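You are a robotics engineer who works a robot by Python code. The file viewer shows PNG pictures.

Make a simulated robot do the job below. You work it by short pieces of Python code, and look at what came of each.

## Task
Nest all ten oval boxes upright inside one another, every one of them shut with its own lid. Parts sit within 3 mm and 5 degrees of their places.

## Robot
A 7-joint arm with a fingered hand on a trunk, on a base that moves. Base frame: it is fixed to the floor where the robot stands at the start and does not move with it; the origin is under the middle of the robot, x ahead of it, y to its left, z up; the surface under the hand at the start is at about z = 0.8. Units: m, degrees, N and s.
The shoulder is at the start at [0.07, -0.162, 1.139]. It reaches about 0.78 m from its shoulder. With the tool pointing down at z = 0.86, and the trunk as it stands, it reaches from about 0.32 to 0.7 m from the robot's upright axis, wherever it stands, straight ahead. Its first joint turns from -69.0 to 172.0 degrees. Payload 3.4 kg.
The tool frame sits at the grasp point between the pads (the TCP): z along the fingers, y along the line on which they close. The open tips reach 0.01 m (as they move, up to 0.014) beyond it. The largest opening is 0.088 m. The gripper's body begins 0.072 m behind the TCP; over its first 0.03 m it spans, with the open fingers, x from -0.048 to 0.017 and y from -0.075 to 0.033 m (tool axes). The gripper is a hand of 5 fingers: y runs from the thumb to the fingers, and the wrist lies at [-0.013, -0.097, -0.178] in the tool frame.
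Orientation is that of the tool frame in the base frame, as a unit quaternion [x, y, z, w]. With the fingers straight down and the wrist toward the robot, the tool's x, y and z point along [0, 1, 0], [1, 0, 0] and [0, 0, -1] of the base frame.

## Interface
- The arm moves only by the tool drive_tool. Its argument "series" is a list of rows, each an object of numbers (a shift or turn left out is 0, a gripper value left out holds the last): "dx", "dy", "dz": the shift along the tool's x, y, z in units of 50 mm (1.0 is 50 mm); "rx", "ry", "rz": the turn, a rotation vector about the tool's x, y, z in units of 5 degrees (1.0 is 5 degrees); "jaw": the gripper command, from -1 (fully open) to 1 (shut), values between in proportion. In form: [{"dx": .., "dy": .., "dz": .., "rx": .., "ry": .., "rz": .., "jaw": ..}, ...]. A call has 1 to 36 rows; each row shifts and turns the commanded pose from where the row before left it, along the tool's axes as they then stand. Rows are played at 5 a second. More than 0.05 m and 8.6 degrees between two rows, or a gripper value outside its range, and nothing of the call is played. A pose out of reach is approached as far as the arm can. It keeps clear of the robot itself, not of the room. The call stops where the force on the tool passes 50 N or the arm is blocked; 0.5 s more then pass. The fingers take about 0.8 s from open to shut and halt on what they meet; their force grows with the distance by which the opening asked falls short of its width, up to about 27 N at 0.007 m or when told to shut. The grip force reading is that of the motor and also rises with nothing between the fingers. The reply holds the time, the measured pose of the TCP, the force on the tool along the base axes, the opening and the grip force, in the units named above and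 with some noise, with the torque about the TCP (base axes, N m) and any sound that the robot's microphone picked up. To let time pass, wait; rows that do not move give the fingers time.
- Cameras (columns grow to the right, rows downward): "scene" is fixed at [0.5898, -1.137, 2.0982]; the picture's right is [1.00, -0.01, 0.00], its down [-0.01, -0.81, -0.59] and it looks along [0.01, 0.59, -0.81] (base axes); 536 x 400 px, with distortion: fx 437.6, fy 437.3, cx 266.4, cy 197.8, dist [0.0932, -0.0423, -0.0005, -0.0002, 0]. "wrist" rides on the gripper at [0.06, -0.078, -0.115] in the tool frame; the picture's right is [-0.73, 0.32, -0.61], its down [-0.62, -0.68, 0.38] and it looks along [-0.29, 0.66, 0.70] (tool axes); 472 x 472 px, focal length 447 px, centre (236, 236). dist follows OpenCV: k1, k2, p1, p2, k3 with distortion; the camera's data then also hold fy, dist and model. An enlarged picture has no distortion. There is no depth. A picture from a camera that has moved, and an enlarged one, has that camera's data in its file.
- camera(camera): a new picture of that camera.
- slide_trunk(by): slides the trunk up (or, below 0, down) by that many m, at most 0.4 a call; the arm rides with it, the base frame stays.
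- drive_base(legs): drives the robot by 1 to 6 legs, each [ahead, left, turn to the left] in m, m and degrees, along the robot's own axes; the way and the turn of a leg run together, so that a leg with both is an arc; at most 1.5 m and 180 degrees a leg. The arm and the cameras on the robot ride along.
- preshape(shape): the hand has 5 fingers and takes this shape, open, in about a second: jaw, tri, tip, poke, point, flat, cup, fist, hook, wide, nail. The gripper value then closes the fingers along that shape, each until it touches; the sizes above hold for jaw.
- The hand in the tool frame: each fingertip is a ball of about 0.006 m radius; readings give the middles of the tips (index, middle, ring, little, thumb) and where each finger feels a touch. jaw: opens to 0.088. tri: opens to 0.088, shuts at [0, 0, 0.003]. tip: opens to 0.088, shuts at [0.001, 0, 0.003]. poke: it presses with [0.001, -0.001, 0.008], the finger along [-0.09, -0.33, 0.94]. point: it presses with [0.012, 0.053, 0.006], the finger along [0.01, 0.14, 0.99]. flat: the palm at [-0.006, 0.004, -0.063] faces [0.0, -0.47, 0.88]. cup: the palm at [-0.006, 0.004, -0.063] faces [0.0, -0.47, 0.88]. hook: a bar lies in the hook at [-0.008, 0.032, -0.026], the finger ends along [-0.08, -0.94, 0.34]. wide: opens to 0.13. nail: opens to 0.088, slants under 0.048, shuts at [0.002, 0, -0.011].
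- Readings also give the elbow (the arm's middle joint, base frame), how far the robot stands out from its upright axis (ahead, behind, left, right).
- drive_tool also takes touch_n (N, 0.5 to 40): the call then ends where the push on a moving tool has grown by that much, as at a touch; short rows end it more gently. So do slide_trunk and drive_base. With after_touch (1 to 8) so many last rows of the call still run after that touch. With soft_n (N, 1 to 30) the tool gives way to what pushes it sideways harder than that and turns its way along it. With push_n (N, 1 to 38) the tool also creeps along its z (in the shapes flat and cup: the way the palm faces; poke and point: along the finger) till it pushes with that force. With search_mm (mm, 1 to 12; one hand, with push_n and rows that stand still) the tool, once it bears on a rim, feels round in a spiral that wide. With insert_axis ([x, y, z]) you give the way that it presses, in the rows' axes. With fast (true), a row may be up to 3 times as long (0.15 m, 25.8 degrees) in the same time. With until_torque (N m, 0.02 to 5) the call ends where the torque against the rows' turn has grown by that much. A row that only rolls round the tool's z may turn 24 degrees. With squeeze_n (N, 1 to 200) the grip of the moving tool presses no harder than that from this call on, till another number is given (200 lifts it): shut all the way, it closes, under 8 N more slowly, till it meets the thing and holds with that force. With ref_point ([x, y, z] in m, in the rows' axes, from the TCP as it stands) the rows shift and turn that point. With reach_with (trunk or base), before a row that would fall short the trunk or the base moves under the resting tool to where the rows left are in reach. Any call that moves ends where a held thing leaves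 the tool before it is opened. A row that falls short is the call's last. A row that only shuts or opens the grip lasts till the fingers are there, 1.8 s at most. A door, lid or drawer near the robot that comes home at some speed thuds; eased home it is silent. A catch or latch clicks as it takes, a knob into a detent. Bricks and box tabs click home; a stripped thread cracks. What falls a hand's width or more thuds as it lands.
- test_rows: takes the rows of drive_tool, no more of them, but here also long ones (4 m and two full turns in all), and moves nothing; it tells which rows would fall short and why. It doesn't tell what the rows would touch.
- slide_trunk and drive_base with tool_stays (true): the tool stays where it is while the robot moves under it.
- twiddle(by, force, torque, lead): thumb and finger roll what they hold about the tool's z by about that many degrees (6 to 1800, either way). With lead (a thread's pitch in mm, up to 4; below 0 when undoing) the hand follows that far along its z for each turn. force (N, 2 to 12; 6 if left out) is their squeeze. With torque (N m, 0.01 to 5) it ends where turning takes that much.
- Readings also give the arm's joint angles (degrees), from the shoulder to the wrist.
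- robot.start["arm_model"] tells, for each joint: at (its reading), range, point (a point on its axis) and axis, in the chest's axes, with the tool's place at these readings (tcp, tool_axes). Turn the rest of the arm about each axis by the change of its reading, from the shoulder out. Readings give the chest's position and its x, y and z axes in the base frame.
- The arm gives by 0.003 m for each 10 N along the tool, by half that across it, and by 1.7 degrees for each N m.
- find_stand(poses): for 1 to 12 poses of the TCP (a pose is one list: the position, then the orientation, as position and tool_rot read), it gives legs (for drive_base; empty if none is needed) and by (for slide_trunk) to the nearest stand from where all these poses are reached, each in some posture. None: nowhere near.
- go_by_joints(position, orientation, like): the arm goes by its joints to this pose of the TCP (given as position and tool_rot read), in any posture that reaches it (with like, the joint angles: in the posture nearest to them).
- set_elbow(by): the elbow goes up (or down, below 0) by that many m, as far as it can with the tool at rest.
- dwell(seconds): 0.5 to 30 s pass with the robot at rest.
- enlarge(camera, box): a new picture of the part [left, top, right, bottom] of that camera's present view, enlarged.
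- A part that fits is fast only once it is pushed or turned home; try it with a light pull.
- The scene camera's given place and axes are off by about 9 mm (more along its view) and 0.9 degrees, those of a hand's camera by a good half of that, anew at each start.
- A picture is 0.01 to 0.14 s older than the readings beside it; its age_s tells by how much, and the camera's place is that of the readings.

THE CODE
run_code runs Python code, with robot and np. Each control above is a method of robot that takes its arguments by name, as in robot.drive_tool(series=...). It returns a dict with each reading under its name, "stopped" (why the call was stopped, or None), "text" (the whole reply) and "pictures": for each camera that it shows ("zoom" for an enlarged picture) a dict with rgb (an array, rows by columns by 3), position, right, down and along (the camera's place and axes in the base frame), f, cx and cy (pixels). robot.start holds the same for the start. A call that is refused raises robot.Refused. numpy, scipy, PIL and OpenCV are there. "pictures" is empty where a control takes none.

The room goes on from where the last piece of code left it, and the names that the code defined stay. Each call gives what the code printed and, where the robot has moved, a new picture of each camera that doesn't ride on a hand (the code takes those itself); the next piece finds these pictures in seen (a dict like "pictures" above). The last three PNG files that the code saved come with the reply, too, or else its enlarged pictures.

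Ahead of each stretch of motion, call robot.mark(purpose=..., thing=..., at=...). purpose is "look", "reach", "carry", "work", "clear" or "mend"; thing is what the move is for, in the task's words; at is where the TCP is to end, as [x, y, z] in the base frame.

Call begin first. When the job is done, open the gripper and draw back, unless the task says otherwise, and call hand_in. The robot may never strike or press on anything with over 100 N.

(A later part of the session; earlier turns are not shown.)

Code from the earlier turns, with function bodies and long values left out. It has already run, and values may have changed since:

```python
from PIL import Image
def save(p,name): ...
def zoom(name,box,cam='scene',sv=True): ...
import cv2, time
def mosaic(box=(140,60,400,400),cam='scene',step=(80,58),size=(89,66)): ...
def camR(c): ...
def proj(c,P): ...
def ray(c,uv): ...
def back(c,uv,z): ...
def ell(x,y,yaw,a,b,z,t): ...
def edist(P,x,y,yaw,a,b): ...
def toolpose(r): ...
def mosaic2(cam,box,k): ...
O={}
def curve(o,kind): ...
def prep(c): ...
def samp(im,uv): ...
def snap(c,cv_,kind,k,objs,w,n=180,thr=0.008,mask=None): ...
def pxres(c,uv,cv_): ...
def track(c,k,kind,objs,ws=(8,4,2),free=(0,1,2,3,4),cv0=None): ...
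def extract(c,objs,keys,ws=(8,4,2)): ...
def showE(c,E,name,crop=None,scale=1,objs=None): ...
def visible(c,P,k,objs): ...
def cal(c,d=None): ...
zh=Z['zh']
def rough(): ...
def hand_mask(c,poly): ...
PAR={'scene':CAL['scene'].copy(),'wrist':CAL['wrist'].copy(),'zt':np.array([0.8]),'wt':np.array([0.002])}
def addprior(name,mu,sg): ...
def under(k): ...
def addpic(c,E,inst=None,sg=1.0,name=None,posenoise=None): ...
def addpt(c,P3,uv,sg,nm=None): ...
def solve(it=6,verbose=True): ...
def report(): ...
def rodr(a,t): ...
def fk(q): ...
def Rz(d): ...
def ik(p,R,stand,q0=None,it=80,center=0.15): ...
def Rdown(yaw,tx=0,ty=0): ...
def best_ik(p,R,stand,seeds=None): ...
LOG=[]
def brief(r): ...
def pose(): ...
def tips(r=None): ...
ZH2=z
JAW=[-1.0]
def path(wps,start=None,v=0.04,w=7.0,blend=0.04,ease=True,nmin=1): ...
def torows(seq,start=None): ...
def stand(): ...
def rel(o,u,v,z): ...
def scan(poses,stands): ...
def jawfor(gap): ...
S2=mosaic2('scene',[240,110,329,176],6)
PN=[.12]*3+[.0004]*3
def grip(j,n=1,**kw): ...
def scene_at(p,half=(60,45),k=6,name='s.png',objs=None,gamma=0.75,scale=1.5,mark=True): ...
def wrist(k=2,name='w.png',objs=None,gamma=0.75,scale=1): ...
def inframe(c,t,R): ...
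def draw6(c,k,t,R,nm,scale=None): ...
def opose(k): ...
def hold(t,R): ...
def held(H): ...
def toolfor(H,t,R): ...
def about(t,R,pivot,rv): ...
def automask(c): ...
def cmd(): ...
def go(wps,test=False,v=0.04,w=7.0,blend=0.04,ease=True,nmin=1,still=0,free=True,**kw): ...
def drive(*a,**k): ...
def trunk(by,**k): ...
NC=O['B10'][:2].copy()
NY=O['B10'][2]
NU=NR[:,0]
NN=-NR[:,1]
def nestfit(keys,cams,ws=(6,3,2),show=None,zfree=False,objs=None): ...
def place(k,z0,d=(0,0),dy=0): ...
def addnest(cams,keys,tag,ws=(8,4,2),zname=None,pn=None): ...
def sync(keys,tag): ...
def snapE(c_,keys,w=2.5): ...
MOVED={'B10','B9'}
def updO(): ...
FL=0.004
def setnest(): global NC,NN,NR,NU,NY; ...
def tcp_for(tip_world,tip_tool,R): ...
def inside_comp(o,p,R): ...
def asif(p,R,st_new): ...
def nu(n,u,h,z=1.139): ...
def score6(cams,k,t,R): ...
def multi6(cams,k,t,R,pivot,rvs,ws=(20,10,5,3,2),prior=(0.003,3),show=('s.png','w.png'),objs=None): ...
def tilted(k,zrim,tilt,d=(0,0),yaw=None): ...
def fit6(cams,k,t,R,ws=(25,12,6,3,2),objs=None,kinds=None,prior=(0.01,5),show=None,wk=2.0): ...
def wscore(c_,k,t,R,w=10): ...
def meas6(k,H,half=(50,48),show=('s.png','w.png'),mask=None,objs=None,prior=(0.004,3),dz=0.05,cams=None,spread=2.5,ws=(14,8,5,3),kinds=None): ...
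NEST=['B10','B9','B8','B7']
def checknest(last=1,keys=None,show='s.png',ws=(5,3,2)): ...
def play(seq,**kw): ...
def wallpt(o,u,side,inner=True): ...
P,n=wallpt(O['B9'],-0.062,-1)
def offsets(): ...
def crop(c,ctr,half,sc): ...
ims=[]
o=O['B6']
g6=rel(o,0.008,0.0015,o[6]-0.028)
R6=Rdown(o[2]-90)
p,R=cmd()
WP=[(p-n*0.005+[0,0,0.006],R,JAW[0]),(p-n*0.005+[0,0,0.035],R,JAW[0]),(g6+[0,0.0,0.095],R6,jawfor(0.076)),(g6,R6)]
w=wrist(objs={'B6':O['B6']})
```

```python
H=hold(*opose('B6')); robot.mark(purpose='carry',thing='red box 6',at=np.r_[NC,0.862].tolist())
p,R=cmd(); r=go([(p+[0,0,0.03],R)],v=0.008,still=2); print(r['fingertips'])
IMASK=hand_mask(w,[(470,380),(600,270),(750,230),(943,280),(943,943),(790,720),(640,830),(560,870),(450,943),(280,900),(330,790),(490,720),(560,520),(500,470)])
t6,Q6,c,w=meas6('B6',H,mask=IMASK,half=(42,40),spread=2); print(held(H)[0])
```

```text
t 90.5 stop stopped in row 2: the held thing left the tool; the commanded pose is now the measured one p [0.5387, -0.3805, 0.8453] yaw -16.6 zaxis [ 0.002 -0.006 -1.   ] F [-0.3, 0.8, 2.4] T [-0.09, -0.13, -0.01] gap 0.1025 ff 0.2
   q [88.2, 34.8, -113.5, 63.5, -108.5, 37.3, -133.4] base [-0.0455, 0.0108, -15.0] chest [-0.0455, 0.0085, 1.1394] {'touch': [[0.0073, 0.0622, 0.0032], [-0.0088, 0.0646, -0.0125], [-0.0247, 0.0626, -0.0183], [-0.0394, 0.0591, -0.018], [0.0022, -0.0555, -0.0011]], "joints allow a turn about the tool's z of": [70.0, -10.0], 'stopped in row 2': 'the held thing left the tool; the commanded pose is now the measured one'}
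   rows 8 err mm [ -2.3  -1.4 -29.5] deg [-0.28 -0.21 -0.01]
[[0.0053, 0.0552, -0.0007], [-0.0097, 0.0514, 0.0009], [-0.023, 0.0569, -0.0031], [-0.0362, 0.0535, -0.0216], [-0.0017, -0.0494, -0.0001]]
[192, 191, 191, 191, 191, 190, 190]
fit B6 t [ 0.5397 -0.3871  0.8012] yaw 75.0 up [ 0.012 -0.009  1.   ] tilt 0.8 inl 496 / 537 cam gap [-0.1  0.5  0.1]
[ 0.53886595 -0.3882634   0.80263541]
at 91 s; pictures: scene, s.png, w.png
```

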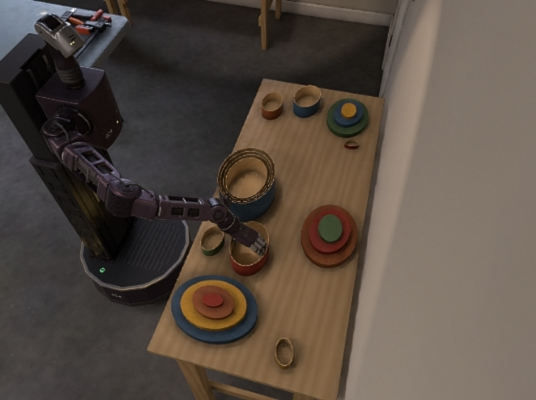

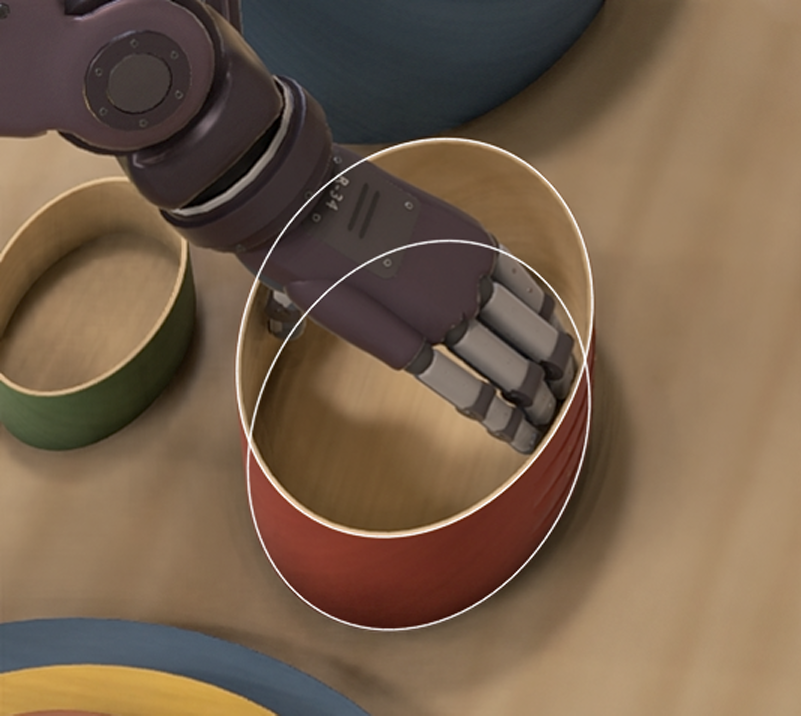

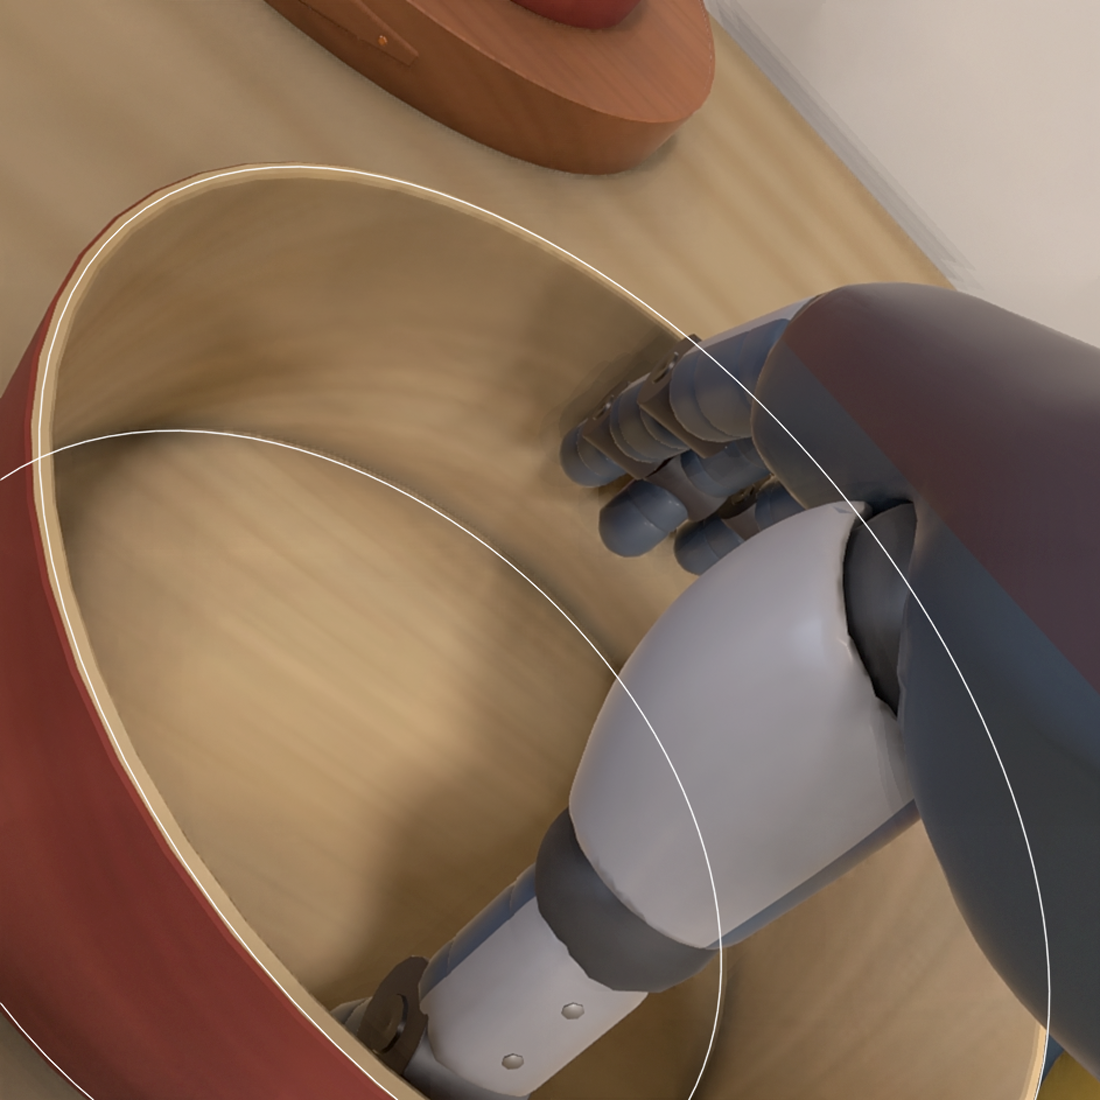

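```python
H=hold(t6,Q6); p,R=cmd(); JAW[0]=jawfor(0.106)
r=go([(p+[0,0,0.03],R,jawfor(0.106))],v=0.008,still=3,squeeze_n=1); print(r['fingertips'])
t6,Q6,c,w=meas6('B6',H,mask=IMASK,half=(42,40),spread=2); print(held(H)[0])
```

```text
t 92.9 stop None p [0.5396, -0.3804, 0.8729] yaw -16.5 zaxis [-0.003 -0.002 -1.   ] F [0.5, -0.4, 0.9] T [0.01, -0.02, 0.02] gap 0.105 ff 0.8
   q [91.4, 36.0, -112.7, 65.9, -106.7, 40.6, -134.8] base [-0.0455, 0.0108, -15.0] chest [-0.0449, 0.0081, 1.1393] {'mean force': [0.04, -0.08, -0.05], 'touch': [[0.0087, 0.0631, 0.0022], [-0.0094, 0.0652, -0.0124], [-0.0274, 0.0642, -0.0055], [-0.0397, 0.0612, -0.0208], [0.0006, -0.0553, -0.0013]], "joints allow a turn about the tool's z of": [70.0, -10.0]}
   rows 9 err mm [ 0.9  0.1 -2.4] deg [0.21 0.3  0.07]
[[0.0052, 0.0569, -0.0026], [-0.0086, 0.0531, 0.0002], [-0.0226, 0.0579, -0.0043], [-0.036, 0.0563, -0.0218], [-0.0019, -0.0475, 0.0004]]
[219, 218, 217, 217, 217, 217, 215]
fit B6 t [ 0.54   -0.3869  0.8324] yaw 75.6 up [ 0.037 -0.039  0.999] tilt 3.1 inl 500 / 550 cam gap [-0.4  0.1 -0.1]
[ 0.54036662 -0.38682704  0.82876301]
at 93 s; pictures: scene, s.png, w.png
```

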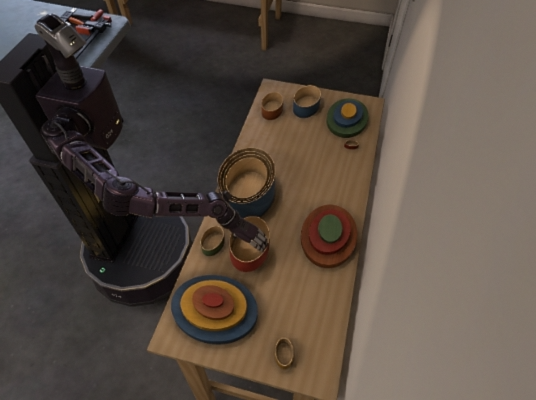

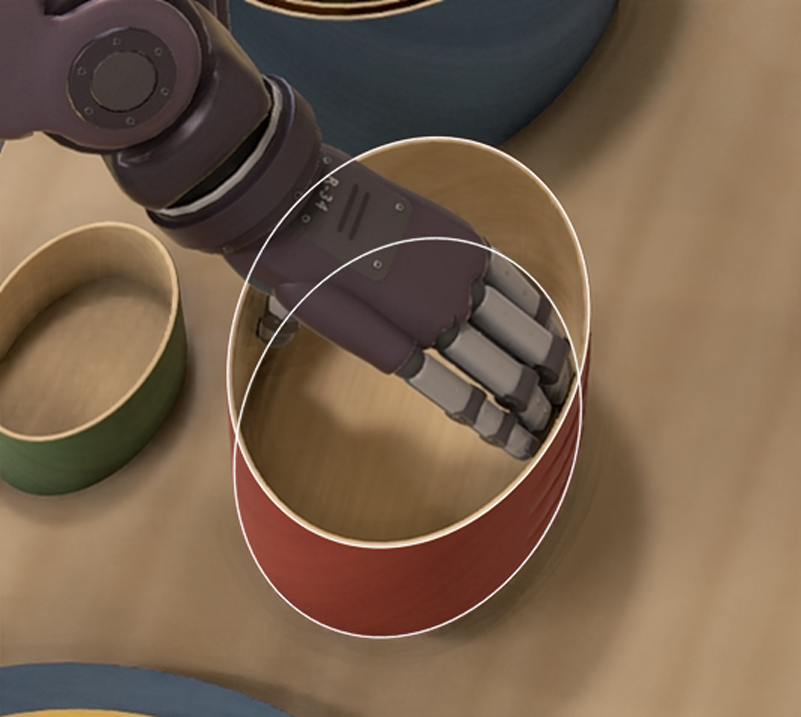

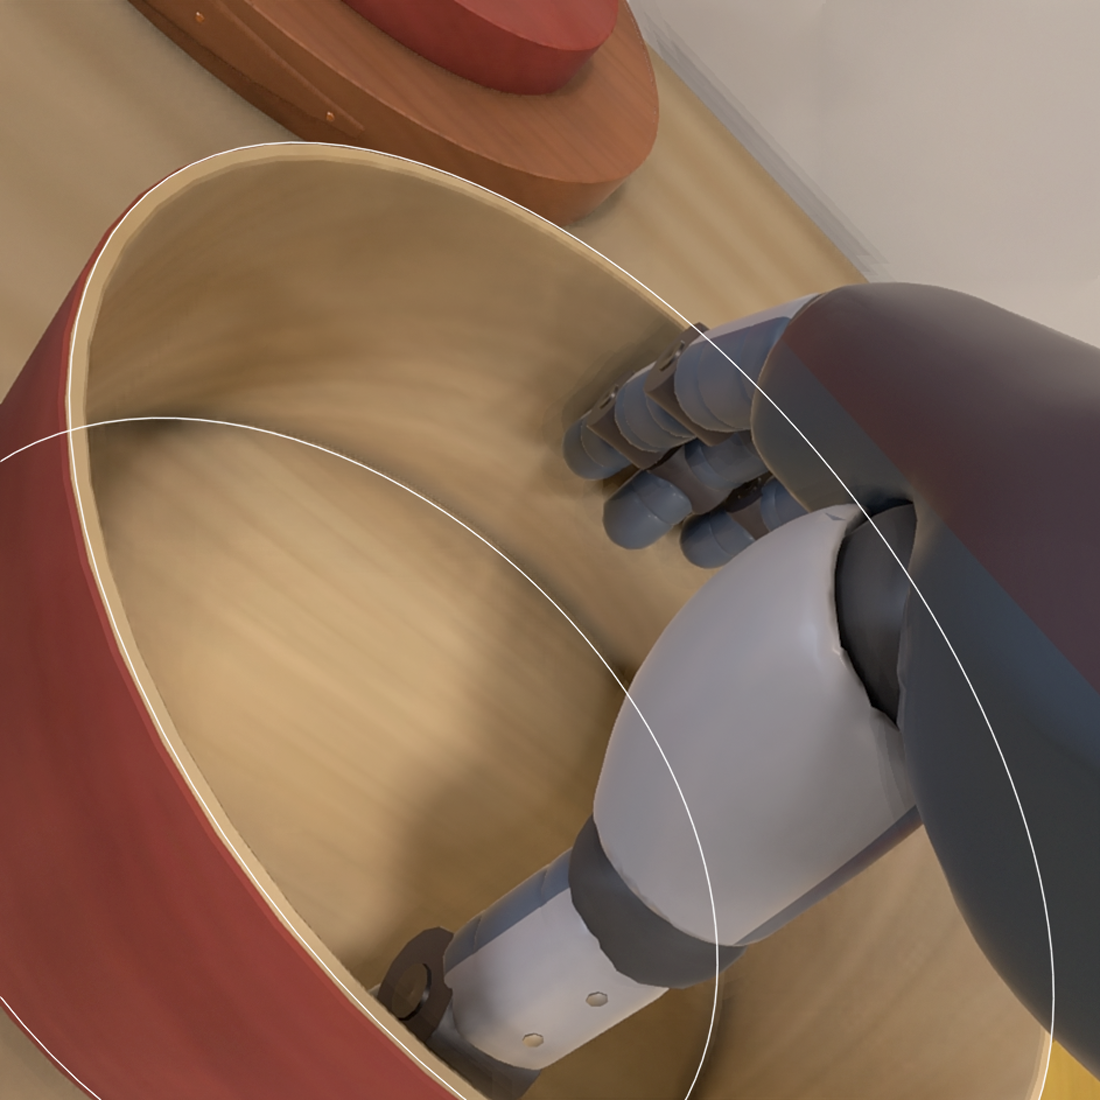

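```python
H=hold(t6,Q6)
def target(prev):
    return O[prev][:2]*0.6+NC*0.4, NY+0.6*((O[prev][2]-NY+90)%180-90), O[prev][5]+FL
Ct,Yt,Zt=target('B7')
WP=[toolfor(H,np.r_[t6[:2],0.945],Rz(Yt)),toolfor(H,np.r_[Ct,0.945],Rz(Yt)),toolfor(H,np.r_[Ct,0.908],Rz(Yt))]
go(WP,test=True,v=0.028,blend=0.035); r=go(WP,v=0.028,w=4,blend=0.035,still=2); print(r['fingertips'])
t6,Q6,c,w=meas6('B6',H,mask=IMASK,half=(42,42),spread=2); print(held(H)[0],Ct,Yt)
```

```text
17 every row is in reach
t 96.8 stop None p [0.527, -0.1205, 0.9468] yaw -17.9 zaxis [ 0.031 -0.039 -0.999] F [-0.4, 0.0, -1.4] T [0.0, 0.03, -0.01] gap 0.107 ff 1.2
   q [102.3, 13.1, -110.7, 88.4, -118.7, 68.0, -92.2] base [-0.0455, 0.0108, -15.0] chest [-0.0438, 0.0089, 1.1372] {'mean force': [0.22, 0.07, -1.32], 'touch': [None, [-0.0091, 0.0643, -0.0134], [-0.0239, 0.0642, -0.0174], [-0.0387, 0.0612, -0.0204], [-0.0012, -0.0553, -0.0188]], "joints allow a turn about the tool's z of": [60.0, -50.0]}
   rows 19 err mm [ 1.1 -0.6 -1.3] deg [0.19 0.1  0.22]
[[0.0053, 0.0569, -0.0028], [-0.0086, 0.0531, 0.0002], [-0.0232, 0.0566, -0.0039], [-0.0358, 0.0547, -0.0213], [-0.0014, -0.0492, 0.0]]
[158, 157, 157, 157, 157, 157, 157]
fit B6 t [ 0.5279 -0.128   0.9065] yaw 74.1 up [ 0.008 -0.005  1.   ] tilt 0.5 inl 427 / 478 cam gap [0.4 0.7 0.4]
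[ 0.52860647 -0.12844747  0.90663924] [ 0.5274958  -0.12796028] 74.008981785163
at 97 s; pictures: scene, s.png, w.png
```

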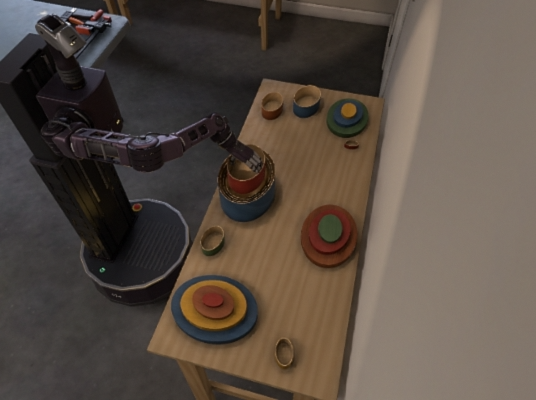

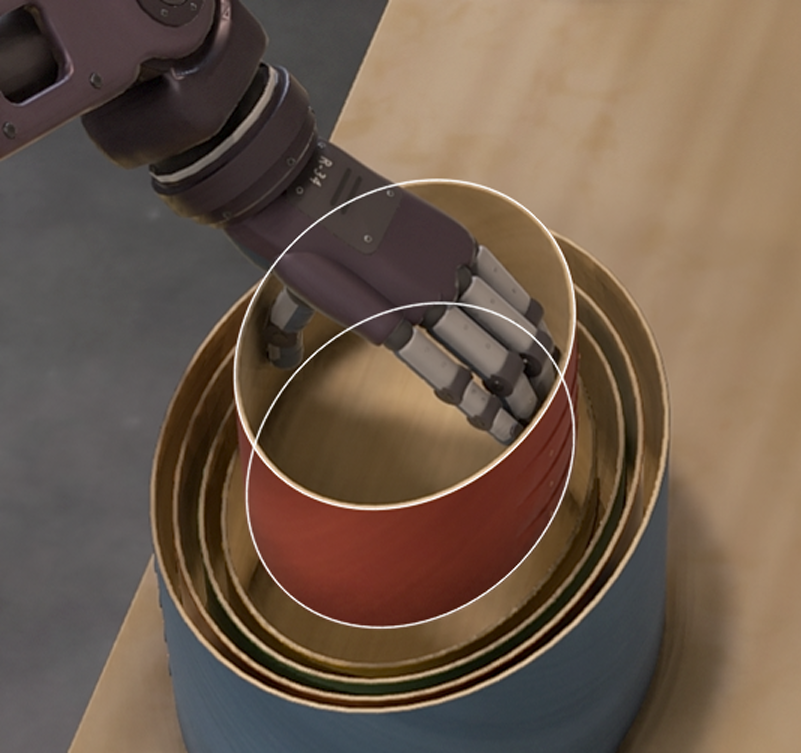

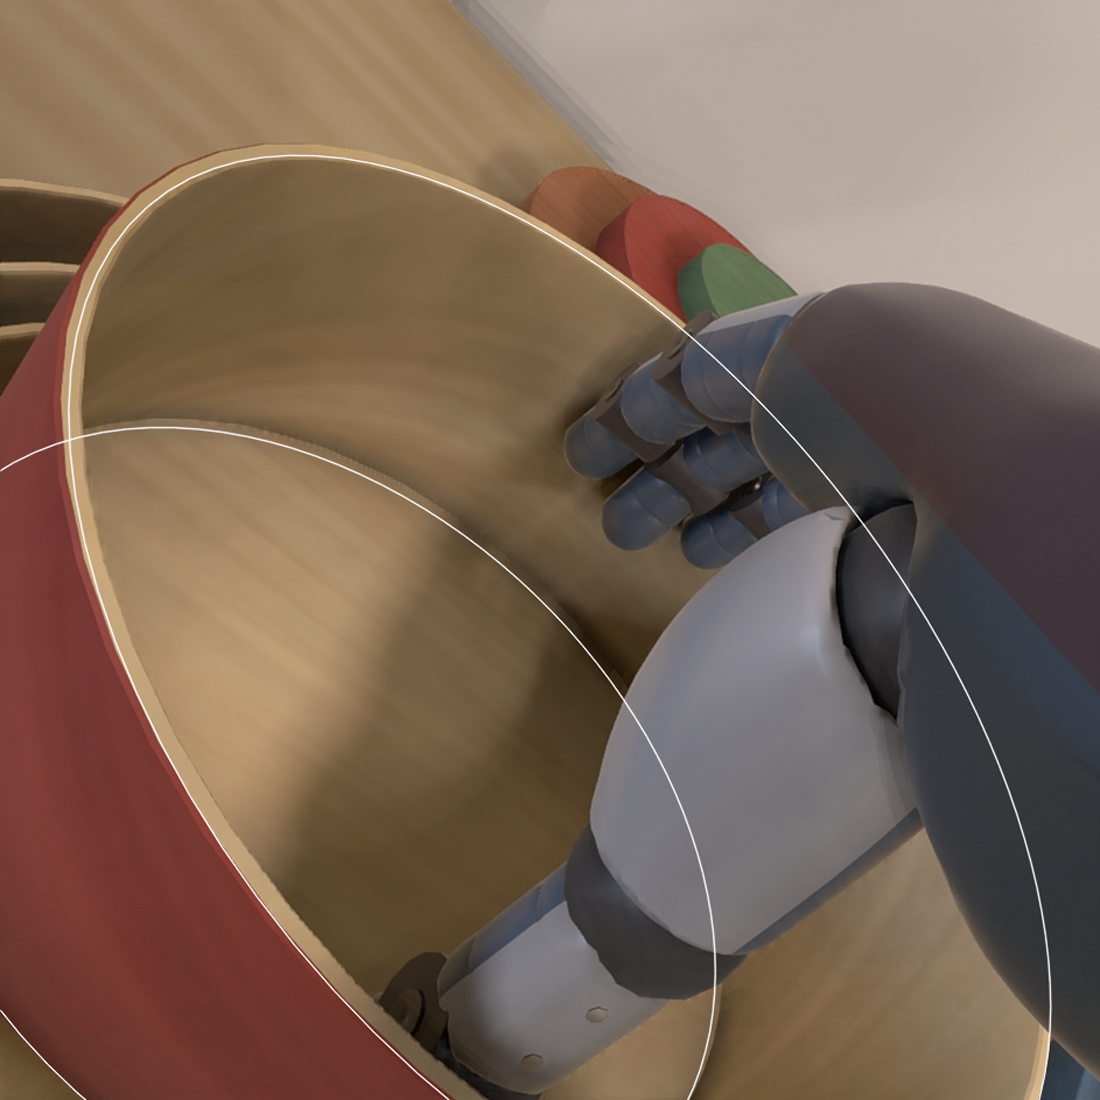

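```python
H=hold(t6,Q6)
r=go([toolfor(H,np.r_[Ct,Zt+0.012],Rz(Yt)),toolfor(H,np.r_[Ct,Zt-0.0003],Rz(Yt))],v=0.013,w=3,still=2)
a,b,h=PAR['sB6']; O['B6']=np.r_[Ct,Yt,a,b,Zt,Zt+h]; NEST.append('B6'); c=checknest(); offsets()
```

```text
t 99.1 stop None p [0.5275, -0.12, 0.8581] yaw -17.9 zaxis [ 0.041 -0.042 -0.998] F [1.3, 0.8, 1.3] T [-0.03, 0.0, 0.0] gap 0.107 ff 1.3
   q [92.3, 11.0, -115.4, 84.6, -129.5, 63.0, -85.6] base [-0.0455, 0.0108, -15.0] chest [-0.0439, 0.009, 1.1372] {'mean force': [-0.1, 0.14, 0.09], 'touch': [None, [-0.0091, 0.0655, -0.0133], [-0.0237, 0.0637, -0.0184], [-0.0391, 0.0609, -0.0205], [-0.0024, -0.0548, -0.0183]], "joints allow a turn about the tool's z of": [70.0, -40.0]}
   rows 11 err mm [1.2 0.3 1.2] deg [ 0.1  -0.12  0.03]
B10 along 0.1 far -0.0 mm yaw 0.1 ztop 0.9144 inl 327 / 332
B9 along -1.2 far -0.6 mm yaw -0.2 ztop 0.9080 inl 327 / 328
B8 along -0.0 far 0.3 mm yaw -3.2 ztop 0.9017 inl 325 / 334
B7 along 0.5 far -1.2 mm yaw -2.6 ztop 0.8955 inl 324 / 332
B6 along 0.0 far 0.6 mm yaw -1.8 ztop 0.8892 inl 307 / 312
B10 abs 0.1 -0.0 yaw 0.1
B9 abs -1.2 -0.6 yaw -0.2  rel -1.3 -0.6 |1.4| yaw -0.3
B8 abs -0.0 0.3 yaw -3.2  rel 1.2 1.0 |1.5| yaw -3.0
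B7 abs 0.5 -1.2 yaw -2.6  rel 0.5 -1.5 |1.6| yaw 0.6
B6 abs 0.0 0.6 yaw -1.8  rel -0.5 1.8 |1.9| yaw 0.8
at 99 s; pictures: scene, s.png
```

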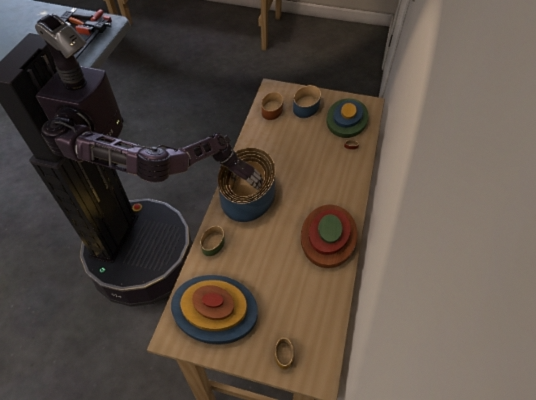

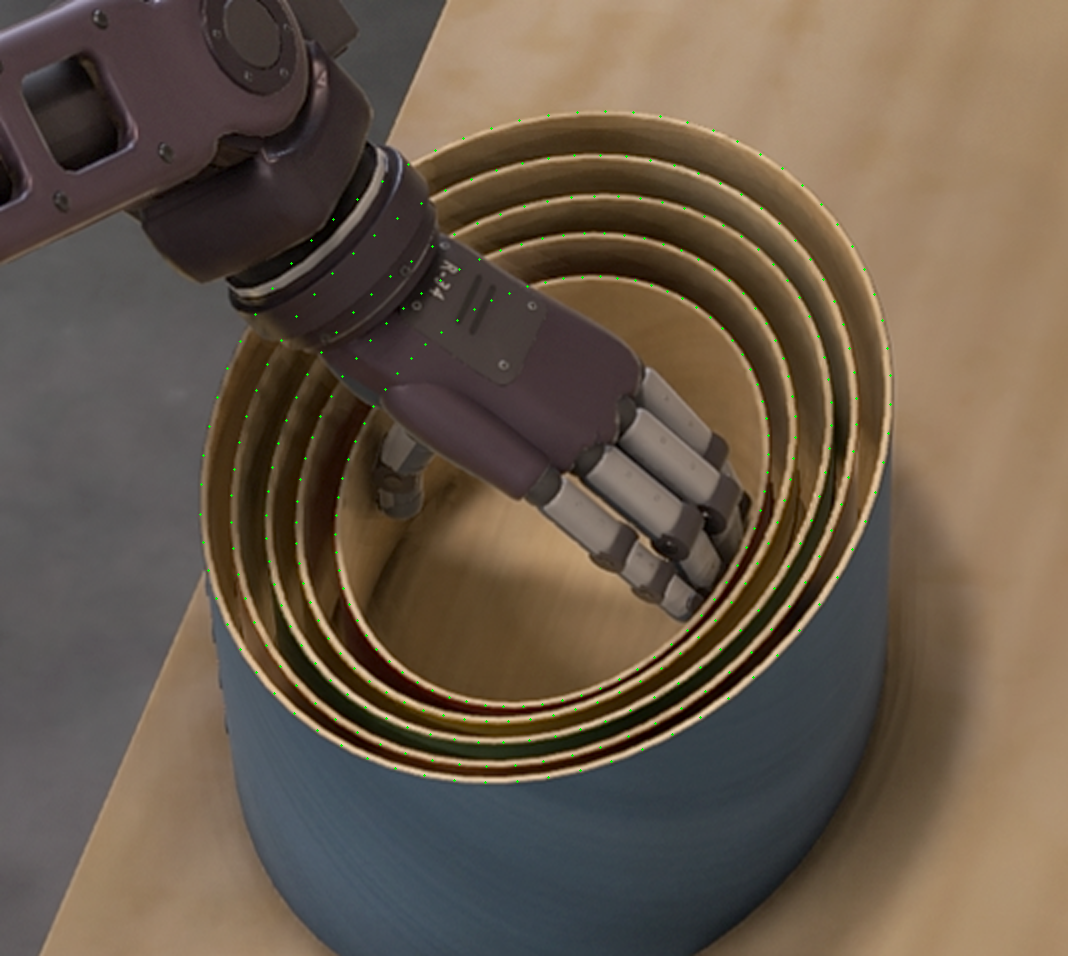

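```python
robot.mark(purpose='clear',thing='red box 6',at=(cmd()[0]+[0,0,0.08]).tolist())
p,R=cmd(); r=play([(p+NN*0.001,R,jawfor(0.07))]*4,squeeze_n=200); c=checknest(); offsets()
```

```text
t 100.1 stop stopped in row 3: the held thing left the tool; the commanded pose is now the measured one p [0.528, -0.1186, 0.8559] yaw -18.0 zaxis [ 0.038 -0.039 -0.999] F [-0.7, 0.1, 0.2] T [0.0, 0.02, 0.02] gap 0.0545 ff 26.9
   q [92.2, 10.9, -115.4, 84.3, -129.4, 62.9, -85.7] base [-0.0455, 0.0108, -15.0] chest [-0.0438, 0.0089, 1.1371] {'mean force': [0.45, -0.82, -0.17], "joints allow a turn about the tool's z of": [70.0, -40.0], 'stopped in row 3': 'the held thing left the tool; the commanded pose is now the measured one'}
   tips [[0.0051, 0.0312, 0.0034], [-0.0089, 0.0362, 0.0031], [-0.0225, 0.0417, 0.0], [-0.0363, 0.0426, -0.0135], [0.0004, -0.0252, 0.0029]]
B10 along 0.1 far -0.0 mm yaw 0.1 ztop 0.9144 inl 331 / 335
B9 along -1.2 far -0.6 mm yaw -0.2 ztop 0.9080 inl 329 / 332
B8 along 0.0 far 0.2 mm yaw -3.2 ztop 0.9017 inl 319 / 328
B7 along 0.7 far -1.8 mm yaw -2.7 ztop 0.8955 inl 329 / 331
B6 along 0.3 far -0.7 mm yaw -2.3 ztop 0.8892 inl 300 / 303
B10 abs 0.1 -0.0 yaw 0.1
B9 abs -1.2 -0.6 yaw -0.2  rel -1.3 -0.6 |1.4| yaw -0.3
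B8 abs 0.0 0.2 yaw -3.2  rel 1.2 0.8 |1.5| yaw -3.0
B7 abs 0.7 -1.8 yaw -2.7  rel 0.6 -1.9 |2.0| yaw 0.5
B6 abs 0.3 -0.7 yaw -2.3  rel -0.4 1.1 |1.2| yaw 0.5
at 101 s; pictures: scene, s.png
```

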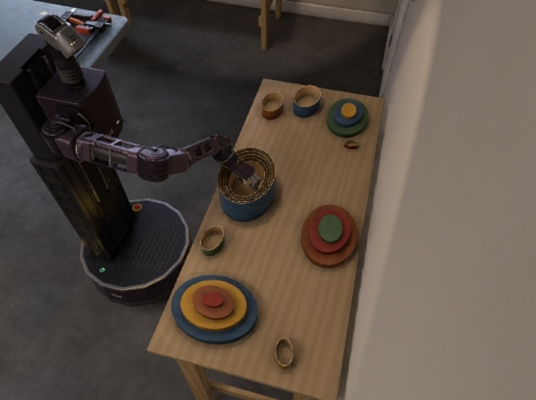

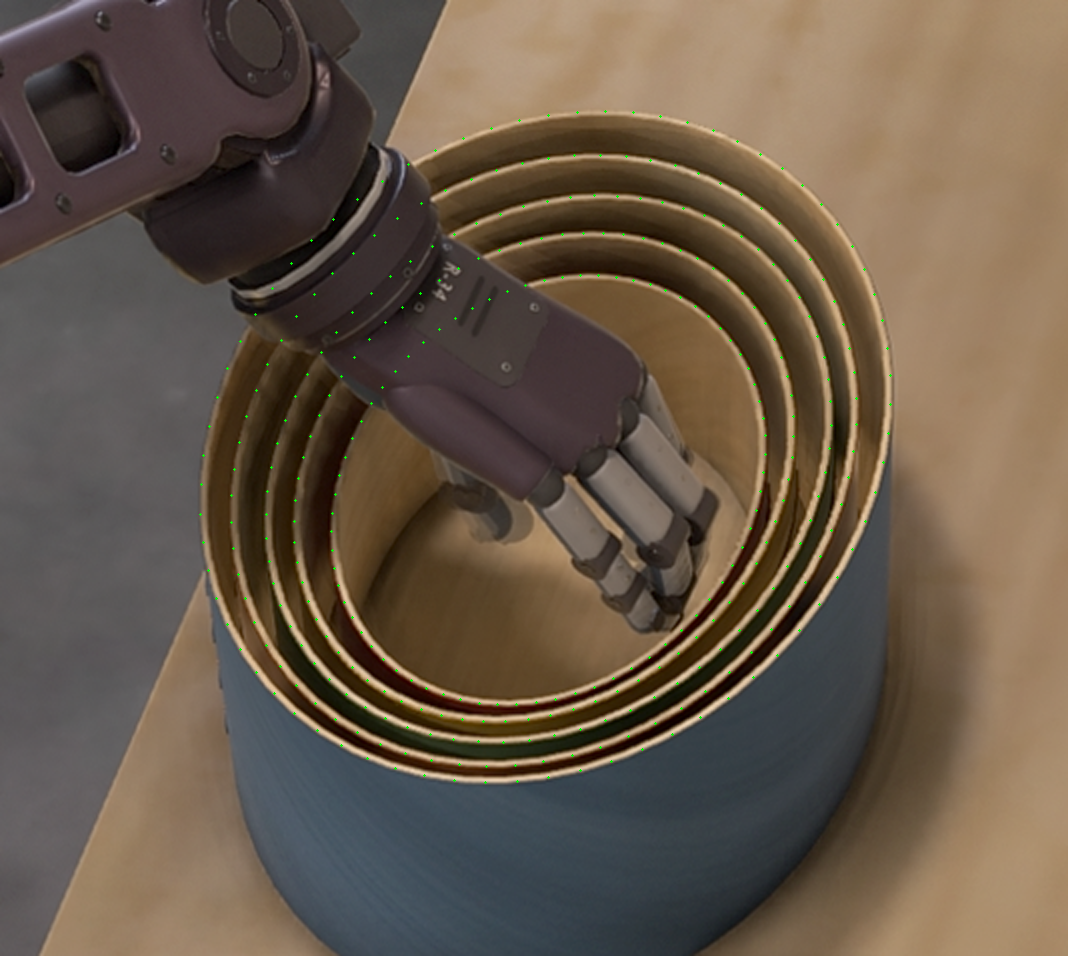

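```python
o=O['B5']; g5=rel(o,0.008,0.002,o[6]-0.026); R5=Rdown(o[2]-90); o4=O['B4']; g4=rel(o4,0.008,0.002,o4[6]-0.02); R4=Rdown(o4[2]-90)
gN=np.r_[NC,0.857]+NU*0.008; RN=Rdown(NY-92)
scan([(g5,R5),(g5+[0,0,.14],R5),(g4,R4),(g4+[0,0,.14],R4),(gN,RN),(gN+[0,0,.12],RN)],[nu(n,u,h) for n in(0.02,0.07) for u in(0.36,0.42,0.48) for h in(-25,-15)])
```

```text
[  0.179   0.386 -15.      1.139] [12. 11. 11. 14. 25. 16.] n=0.070
[  0.195   0.444 -25.      1.139] [ 9. 11. 12. 16.  4.  2.] n=0.070
[  0.131   0.4   -15.      1.139] [ 2.  8. 13. 15. 20. 13.] n=0.020
[  0.195   0.444 -15.      1.139] [16. 13.  9. 13.  4.  1.] n=0.070
[  0.115   0.342 -25.      1.139] [-1. -1.  7.  8. 36. 26.] n=0.020
[  0.115   0.342 -15.      1.139] [-1. -1. 13. 14. 36. 22.] n=0.020
at 101 s; pictures: none, as the robot has not moved
```

```python
st5=nu(0.07,0.41,-15); pa,Ra=asif(g5+[0,0,0.115],R5,st5); p,R=cmd(); JAW[0]=jawfor(0.06)
robot.mark(purpose='reach',thing='blue box 5',at=g5.tolist())
r=go([(p+[0,0,0.09],R,jawfor(0.06)),(pa,Ra,jawfor(0.056))],v=0.03,blend=0.025); r=drive(*st5[:3])
r=go([(g5+[0,0,0.06],R5)],v=0.03,still=2)
w=wrist(k=3,objs={k:O[k] for k in O if k not in MOVED},scale=0.7,gamma=0.8); print(r['fingertips'])
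```

```text
t 102.8 stop None p [0.5582, -0.0128, 0.9506] yaw -28.2 zaxis [ 0.  0. -1.] F [-0.1, -0.4, 0.1] T [0.0, 0.0, -0.01] gap 0.0562 ff 0.1
   q [97.7, -9.4, -105.3, 61.5, -113.0, 76.4, -90.2] base [-0.0455, 0.0107, -15.0] chest [-0.0445, 0.0092, 1.1385] {"joints allow a turn about the tool's z of": [20.0, -60.0]}
   rows 9 err mm [ 0.4  0.  -0.3] deg [-0.   -0.    0.36]
t 105.8 stop None p [0.7796, 0.353, 0.9502] yaw -28.2 zaxis [-0.003  0.001 -1.   ] F [0.0, 0.7, 0.0] T [-0.02, 0.01, -0.01] gap 0.0563 ff 0.1
   q [97.7, -9.4, -105.3, 61.4, -112.9, 76.5, -90.3] base [0.1773, 0.3725, -15.1] chest [0.1777, 0.3754, 1.1389] 
t 107.5 stop None p [0.778, 0.3564, 0.8969] yaw -28.2 zaxis [-0.003  0.001 -1.   ] F [0.8, -0.7, 0.3] T [0.01, 0.03, 0.0] gap 0.0563 ff 0.0
   q [87.7, -9.9, -101.8, 59.5, -124.0, 76.7, -89.5] base [0.1774, 0.3726, -15.1] chest [0.1777, 0.3763, 1.1408] {'mean force': [0.14, -0.04, 0.21], "joints allow a turn about the tool's z of": [20.0, -60.0]}
   rows 6 err mm [ 0.  -0.4  1. ] deg [0.04 0.16 0.18]
[[0.0055, 0.0336, 0.0038], [-0.0095, 0.0336, 0.0034], [-0.0235, 0.0343, -0.0002], [-0.035, 0.0358, -0.0102], [-0.0003, -0.0341, 0.0024]]
at 107 s; pictures: scene, w.png
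```

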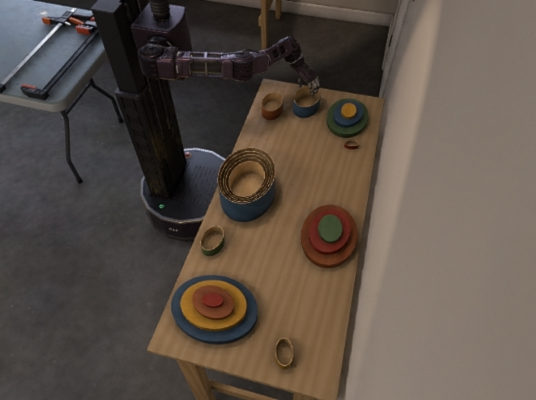

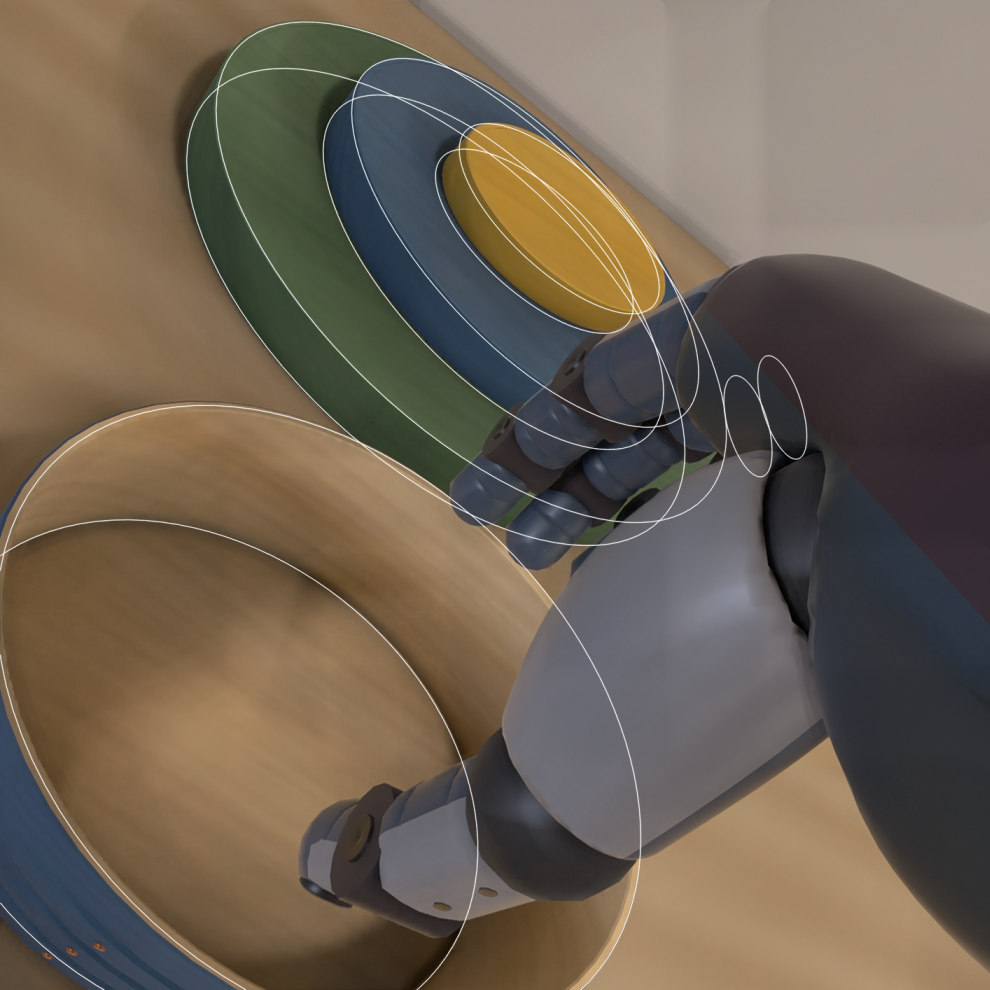

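```python
w['raw']['mask']=w['mask']=hand_mask(w,np.array([(440,490),(500,400),(590,330),(780,240),(990,300),(990,990),(835,740),(650,870),(590,910),(450,945),(290,900),(295,810),(380,775),(495,720),(545,600),(495,560)])/0.7)
E=extract(w,O,['B5','L8','L5','L2'],ws=(10,5,3)); print({a:len(b) for a,b in E.items()}); addpic(w,E,posenoise=PN,sg=1.5); SD=solve(3); updO(); showE(w,E,'w.png',scale=0.7)
for k in('B5','L8','L5','L2'): print(k,np.round(O[k],4))
o=O['B5']; g5=rel(o,0.008,0.002,o[6]-0.026); MOVED.add('B5')
r=go([(g5,R5)],v=0.025,still=1); r=grip(jawfor(0.086),n=2,squeeze_n=1)
H=hold(*opose('B5')); robot.mark(purpose='carry',thing='blue box 5',at=np.r_[NC,0.857].tolist())
p,R=cmd(); r=go([(p+[0,0,0.03],R)],v=0.01,still=2); print(r['fingertips'])
w=wrist(name='w2.png')
```

```text
{('B5', 'ro'): 86, ('B5', 'ri'): 86, ('L8', 'to'): 78, ('L8', 'bo'): 28, ('L5', 'to'): 105, ('L5', 'bo'): 42, ('L2', 'to'): 144, ('L2', 'bo'): 62}
cost 559.7
scene [-0.7361  0.1945  0.1903  0.0048 -0.0083 -0.002 ] +- [0.0331 0.0453 0.0459 0.0014 0.0009 0.0018]
wrist [-0.2087 -0.2933 -0.3015  0.0057  0.0039 -0.0044] +- [0.0671 0.0659 0.0637 0.0003 0.0003 0.0004]
zt [0.8002] +- [0.0004]
wt [0.0016] +- [0.]
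B5 [7.75900e-01 3.49800e-01 6.16411e+01 7.32000e-02 5.32000e-02 8.00200e-01
 8.61500e-01]
L8 [ 0.9452  0.2692 71.0836  0.1123  0.0854  0.8002  0.8224]
L5 [9.45300e-01 2.69300e-01 6.18682e+01 7.77000e-02 5.77000e-02 8.22400e-01
 8.40600e-01]
L2 [9.45500e-01 2.69300e-01 7.76042e+01 4.31000e-02 3.01000e-02 8.40600e-01
 8.54000e-01]
t 108.8 stop None p [0.7778, 0.3583, 0.8367] yaw -28.2 zaxis [-0.003  0.001 -1.   ] F [-0.1, -0.8, 0.6] T [0.01, -0.02, -0.01] gap 0.0563 ff 0.0
   q [80.1, -11.7, -102.4, 54.0, -130.2, 73.0, -89.2] base [0.1774, 0.3725, -15.1] chest [0.1771, 0.3751, 1.1377] {"joints allow a turn about the tool's z of": [20.0, -60.0]}
   rows 6 err mm [-0.2  0.5  1.2] deg [0.04 0.16 0.18]
t 113.9 stop None p [0.7779, 0.3572, 0.8365] yaw -28.2 zaxis [ 0.001 -0.002 -1.   ] F [0.9, -0.1, -0.5] T [-0.03, 0.03, 0.0] gap 0.0821 ff 0.0
   q [80.1, -11.7, -102.6, 54.2, -130.3, 73.0, -89.1] base [0.1773, 0.3726, -15.1] chest [0.177, 0.3751, 1.1377] {'mean force': [0.09, 0.05, 0.41], 'touch': [None, [-0.0107, 0.058, -0.0109], [-0.0256, 0.0573, -0.0143], None, [0.0062, -0.0432, 0.0028]], "joints allow a turn about the tool's z of": [20.0, -60.0]}
   tips [[0.0048, 0.0481, 0.0036], [-0.0089, 0.047, 0.0032], [-0.023, 0.0488, 0.0006], [-0.0362, 0.0469, -0.0145], [0.0029, -0.0366, 0.0048]]
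t 116.1 stop None p [0.7771, 0.3576, 0.8655] yaw -28.2 zaxis [-0.003  0.001 -1.   ] F [0.9, 0.0, -0.7] T [0.04, -0.01, -0.01] gap 0.082 ff 0.1
   q [83.4, -10.6, -100.9, 57.3, -128.2, 75.7, -89.6] base [0.1773, 0.3726, -15.1] chest [0.1771, 0.3751, 1.1377] {'mean force': [-0.26, -0.13, -0.39], 'touch': [None, [-0.0103, 0.058, -0.0106], [-0.0237, 0.0579, -0.0144], None, [0.001, -0.0452, 0.0025]], "joints allow a turn about the tool's z of": [20.0, -60.0]}
   rows 8 err mm [-0.8 -0.4 -0.6] deg [0.02 0.08 0.09]
[[0.0048, 0.0481, 0.0036], [-0.0093, 0.0465, 0.0044], [-0.0227, 0.0499, -0.0009], [-0.0362, 0.0469, -0.0145], [-0.0016, -0.0381, 0.0037]]
at 116 s; pictures: scene, w.png, w2.png
```

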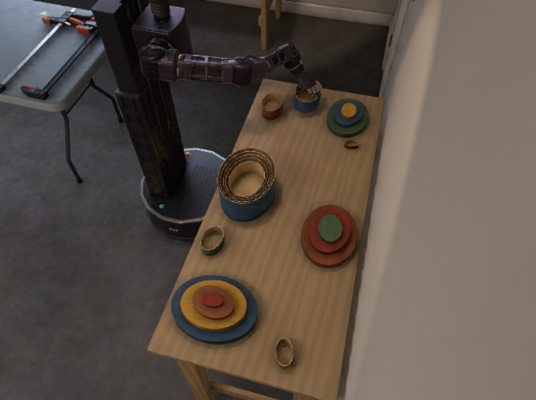

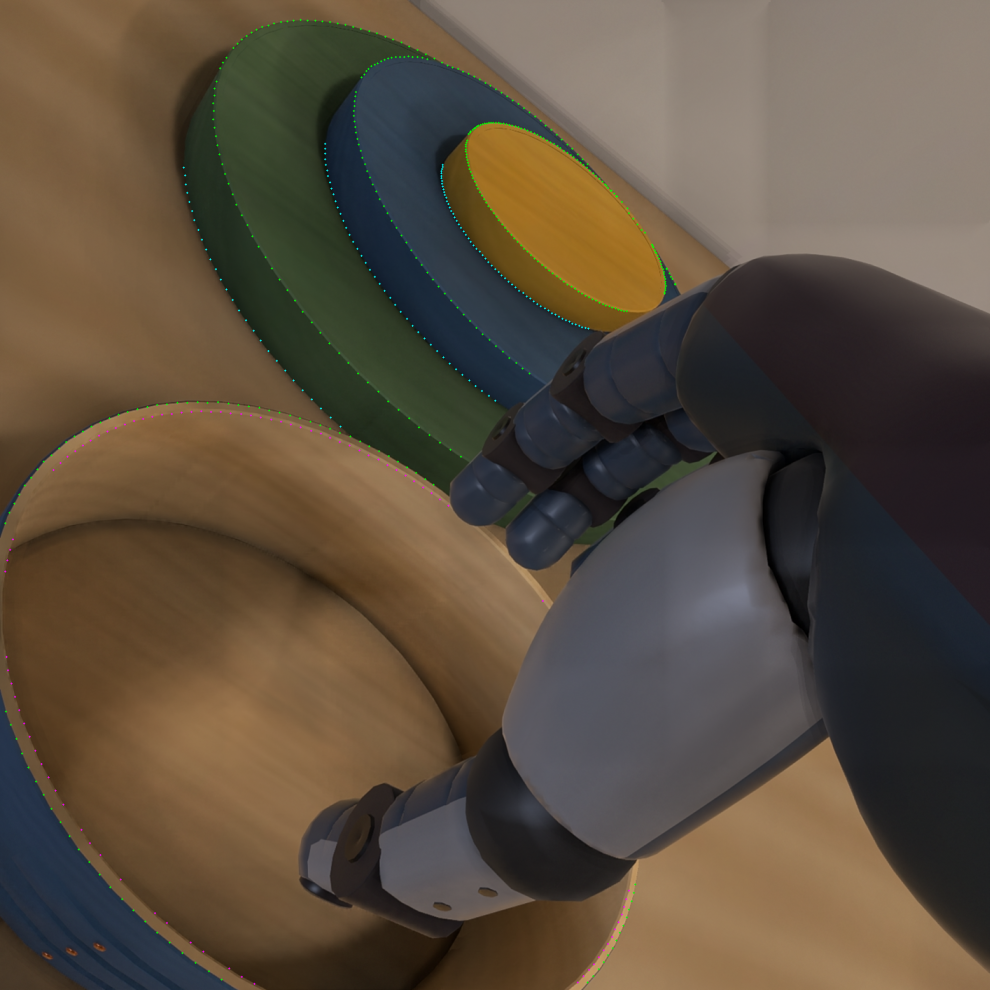

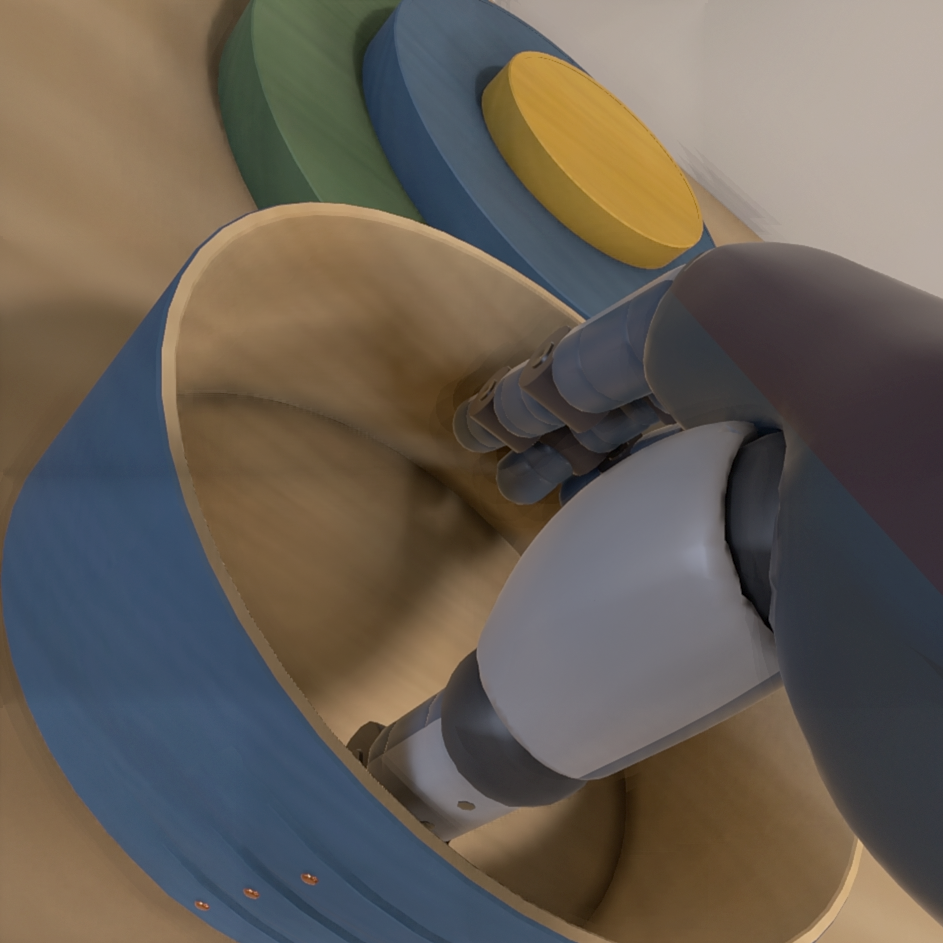

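```python
c=checknest(last=0,show='s0.png'); setnest()
IMASK=hand_mask(w,[(440,410),(540,330),(750,230),(943,280),(943,943),(790,700),(600,790),(540,820),(440,850),(335,760),(440,680),(490,590),(540,520),(480,490)]); w['mask']=IMASK
c=scene_at(held(H)[0]+[0,0,.04],half=(35,30),name=None)
t5,Q5=multi6([c,w],'B5',held(H)[0]+R5@[0,0.004,0],held(H)[1],pose()[0]+[0,0,0.005],[(rx,ry,0) for rx in(-5,0,5) for ry in(-20,-10,0,10,20)])
```

```text
B10 along -0.3 far 0.1 mm yaw 0.2 ztop 0.9144 inl 359 / 359
B9 along -1.6 far -0.5 mm yaw -0.0 ztop 0.9080 inl 359 / 360
B8 along -0.3 far 0.3 mm yaw -2.9 ztop 0.9017 inl 361 / 361
B7 along 0.2 far -1.6 mm yaw -2.6 ztop 0.8955 inl 361 / 361
B6 along -0.1 far -0.6 mm yaw -2.0 ztop 0.8892 inl 357 / 358
[np.int64(416), np.int64(414), np.int64(413), np.int64(413), np.int64(411), np.int64(411), np.int64(411), np.int64(409), np.int64(408), np.int64(405), np.int64(404), np.int64(404), np.int64(403), np.int64(241), np.int64(116)]
fit B5 t [0.7753 0.3488 0.8319] yaw 64.1 up [ 0.052 -0.038  0.998] tilt 3.7 inl 450 / 458 cam gap [-0.2  0.6  0.5]
at 116 s; pictures: s0.png, s.png, w.png
```

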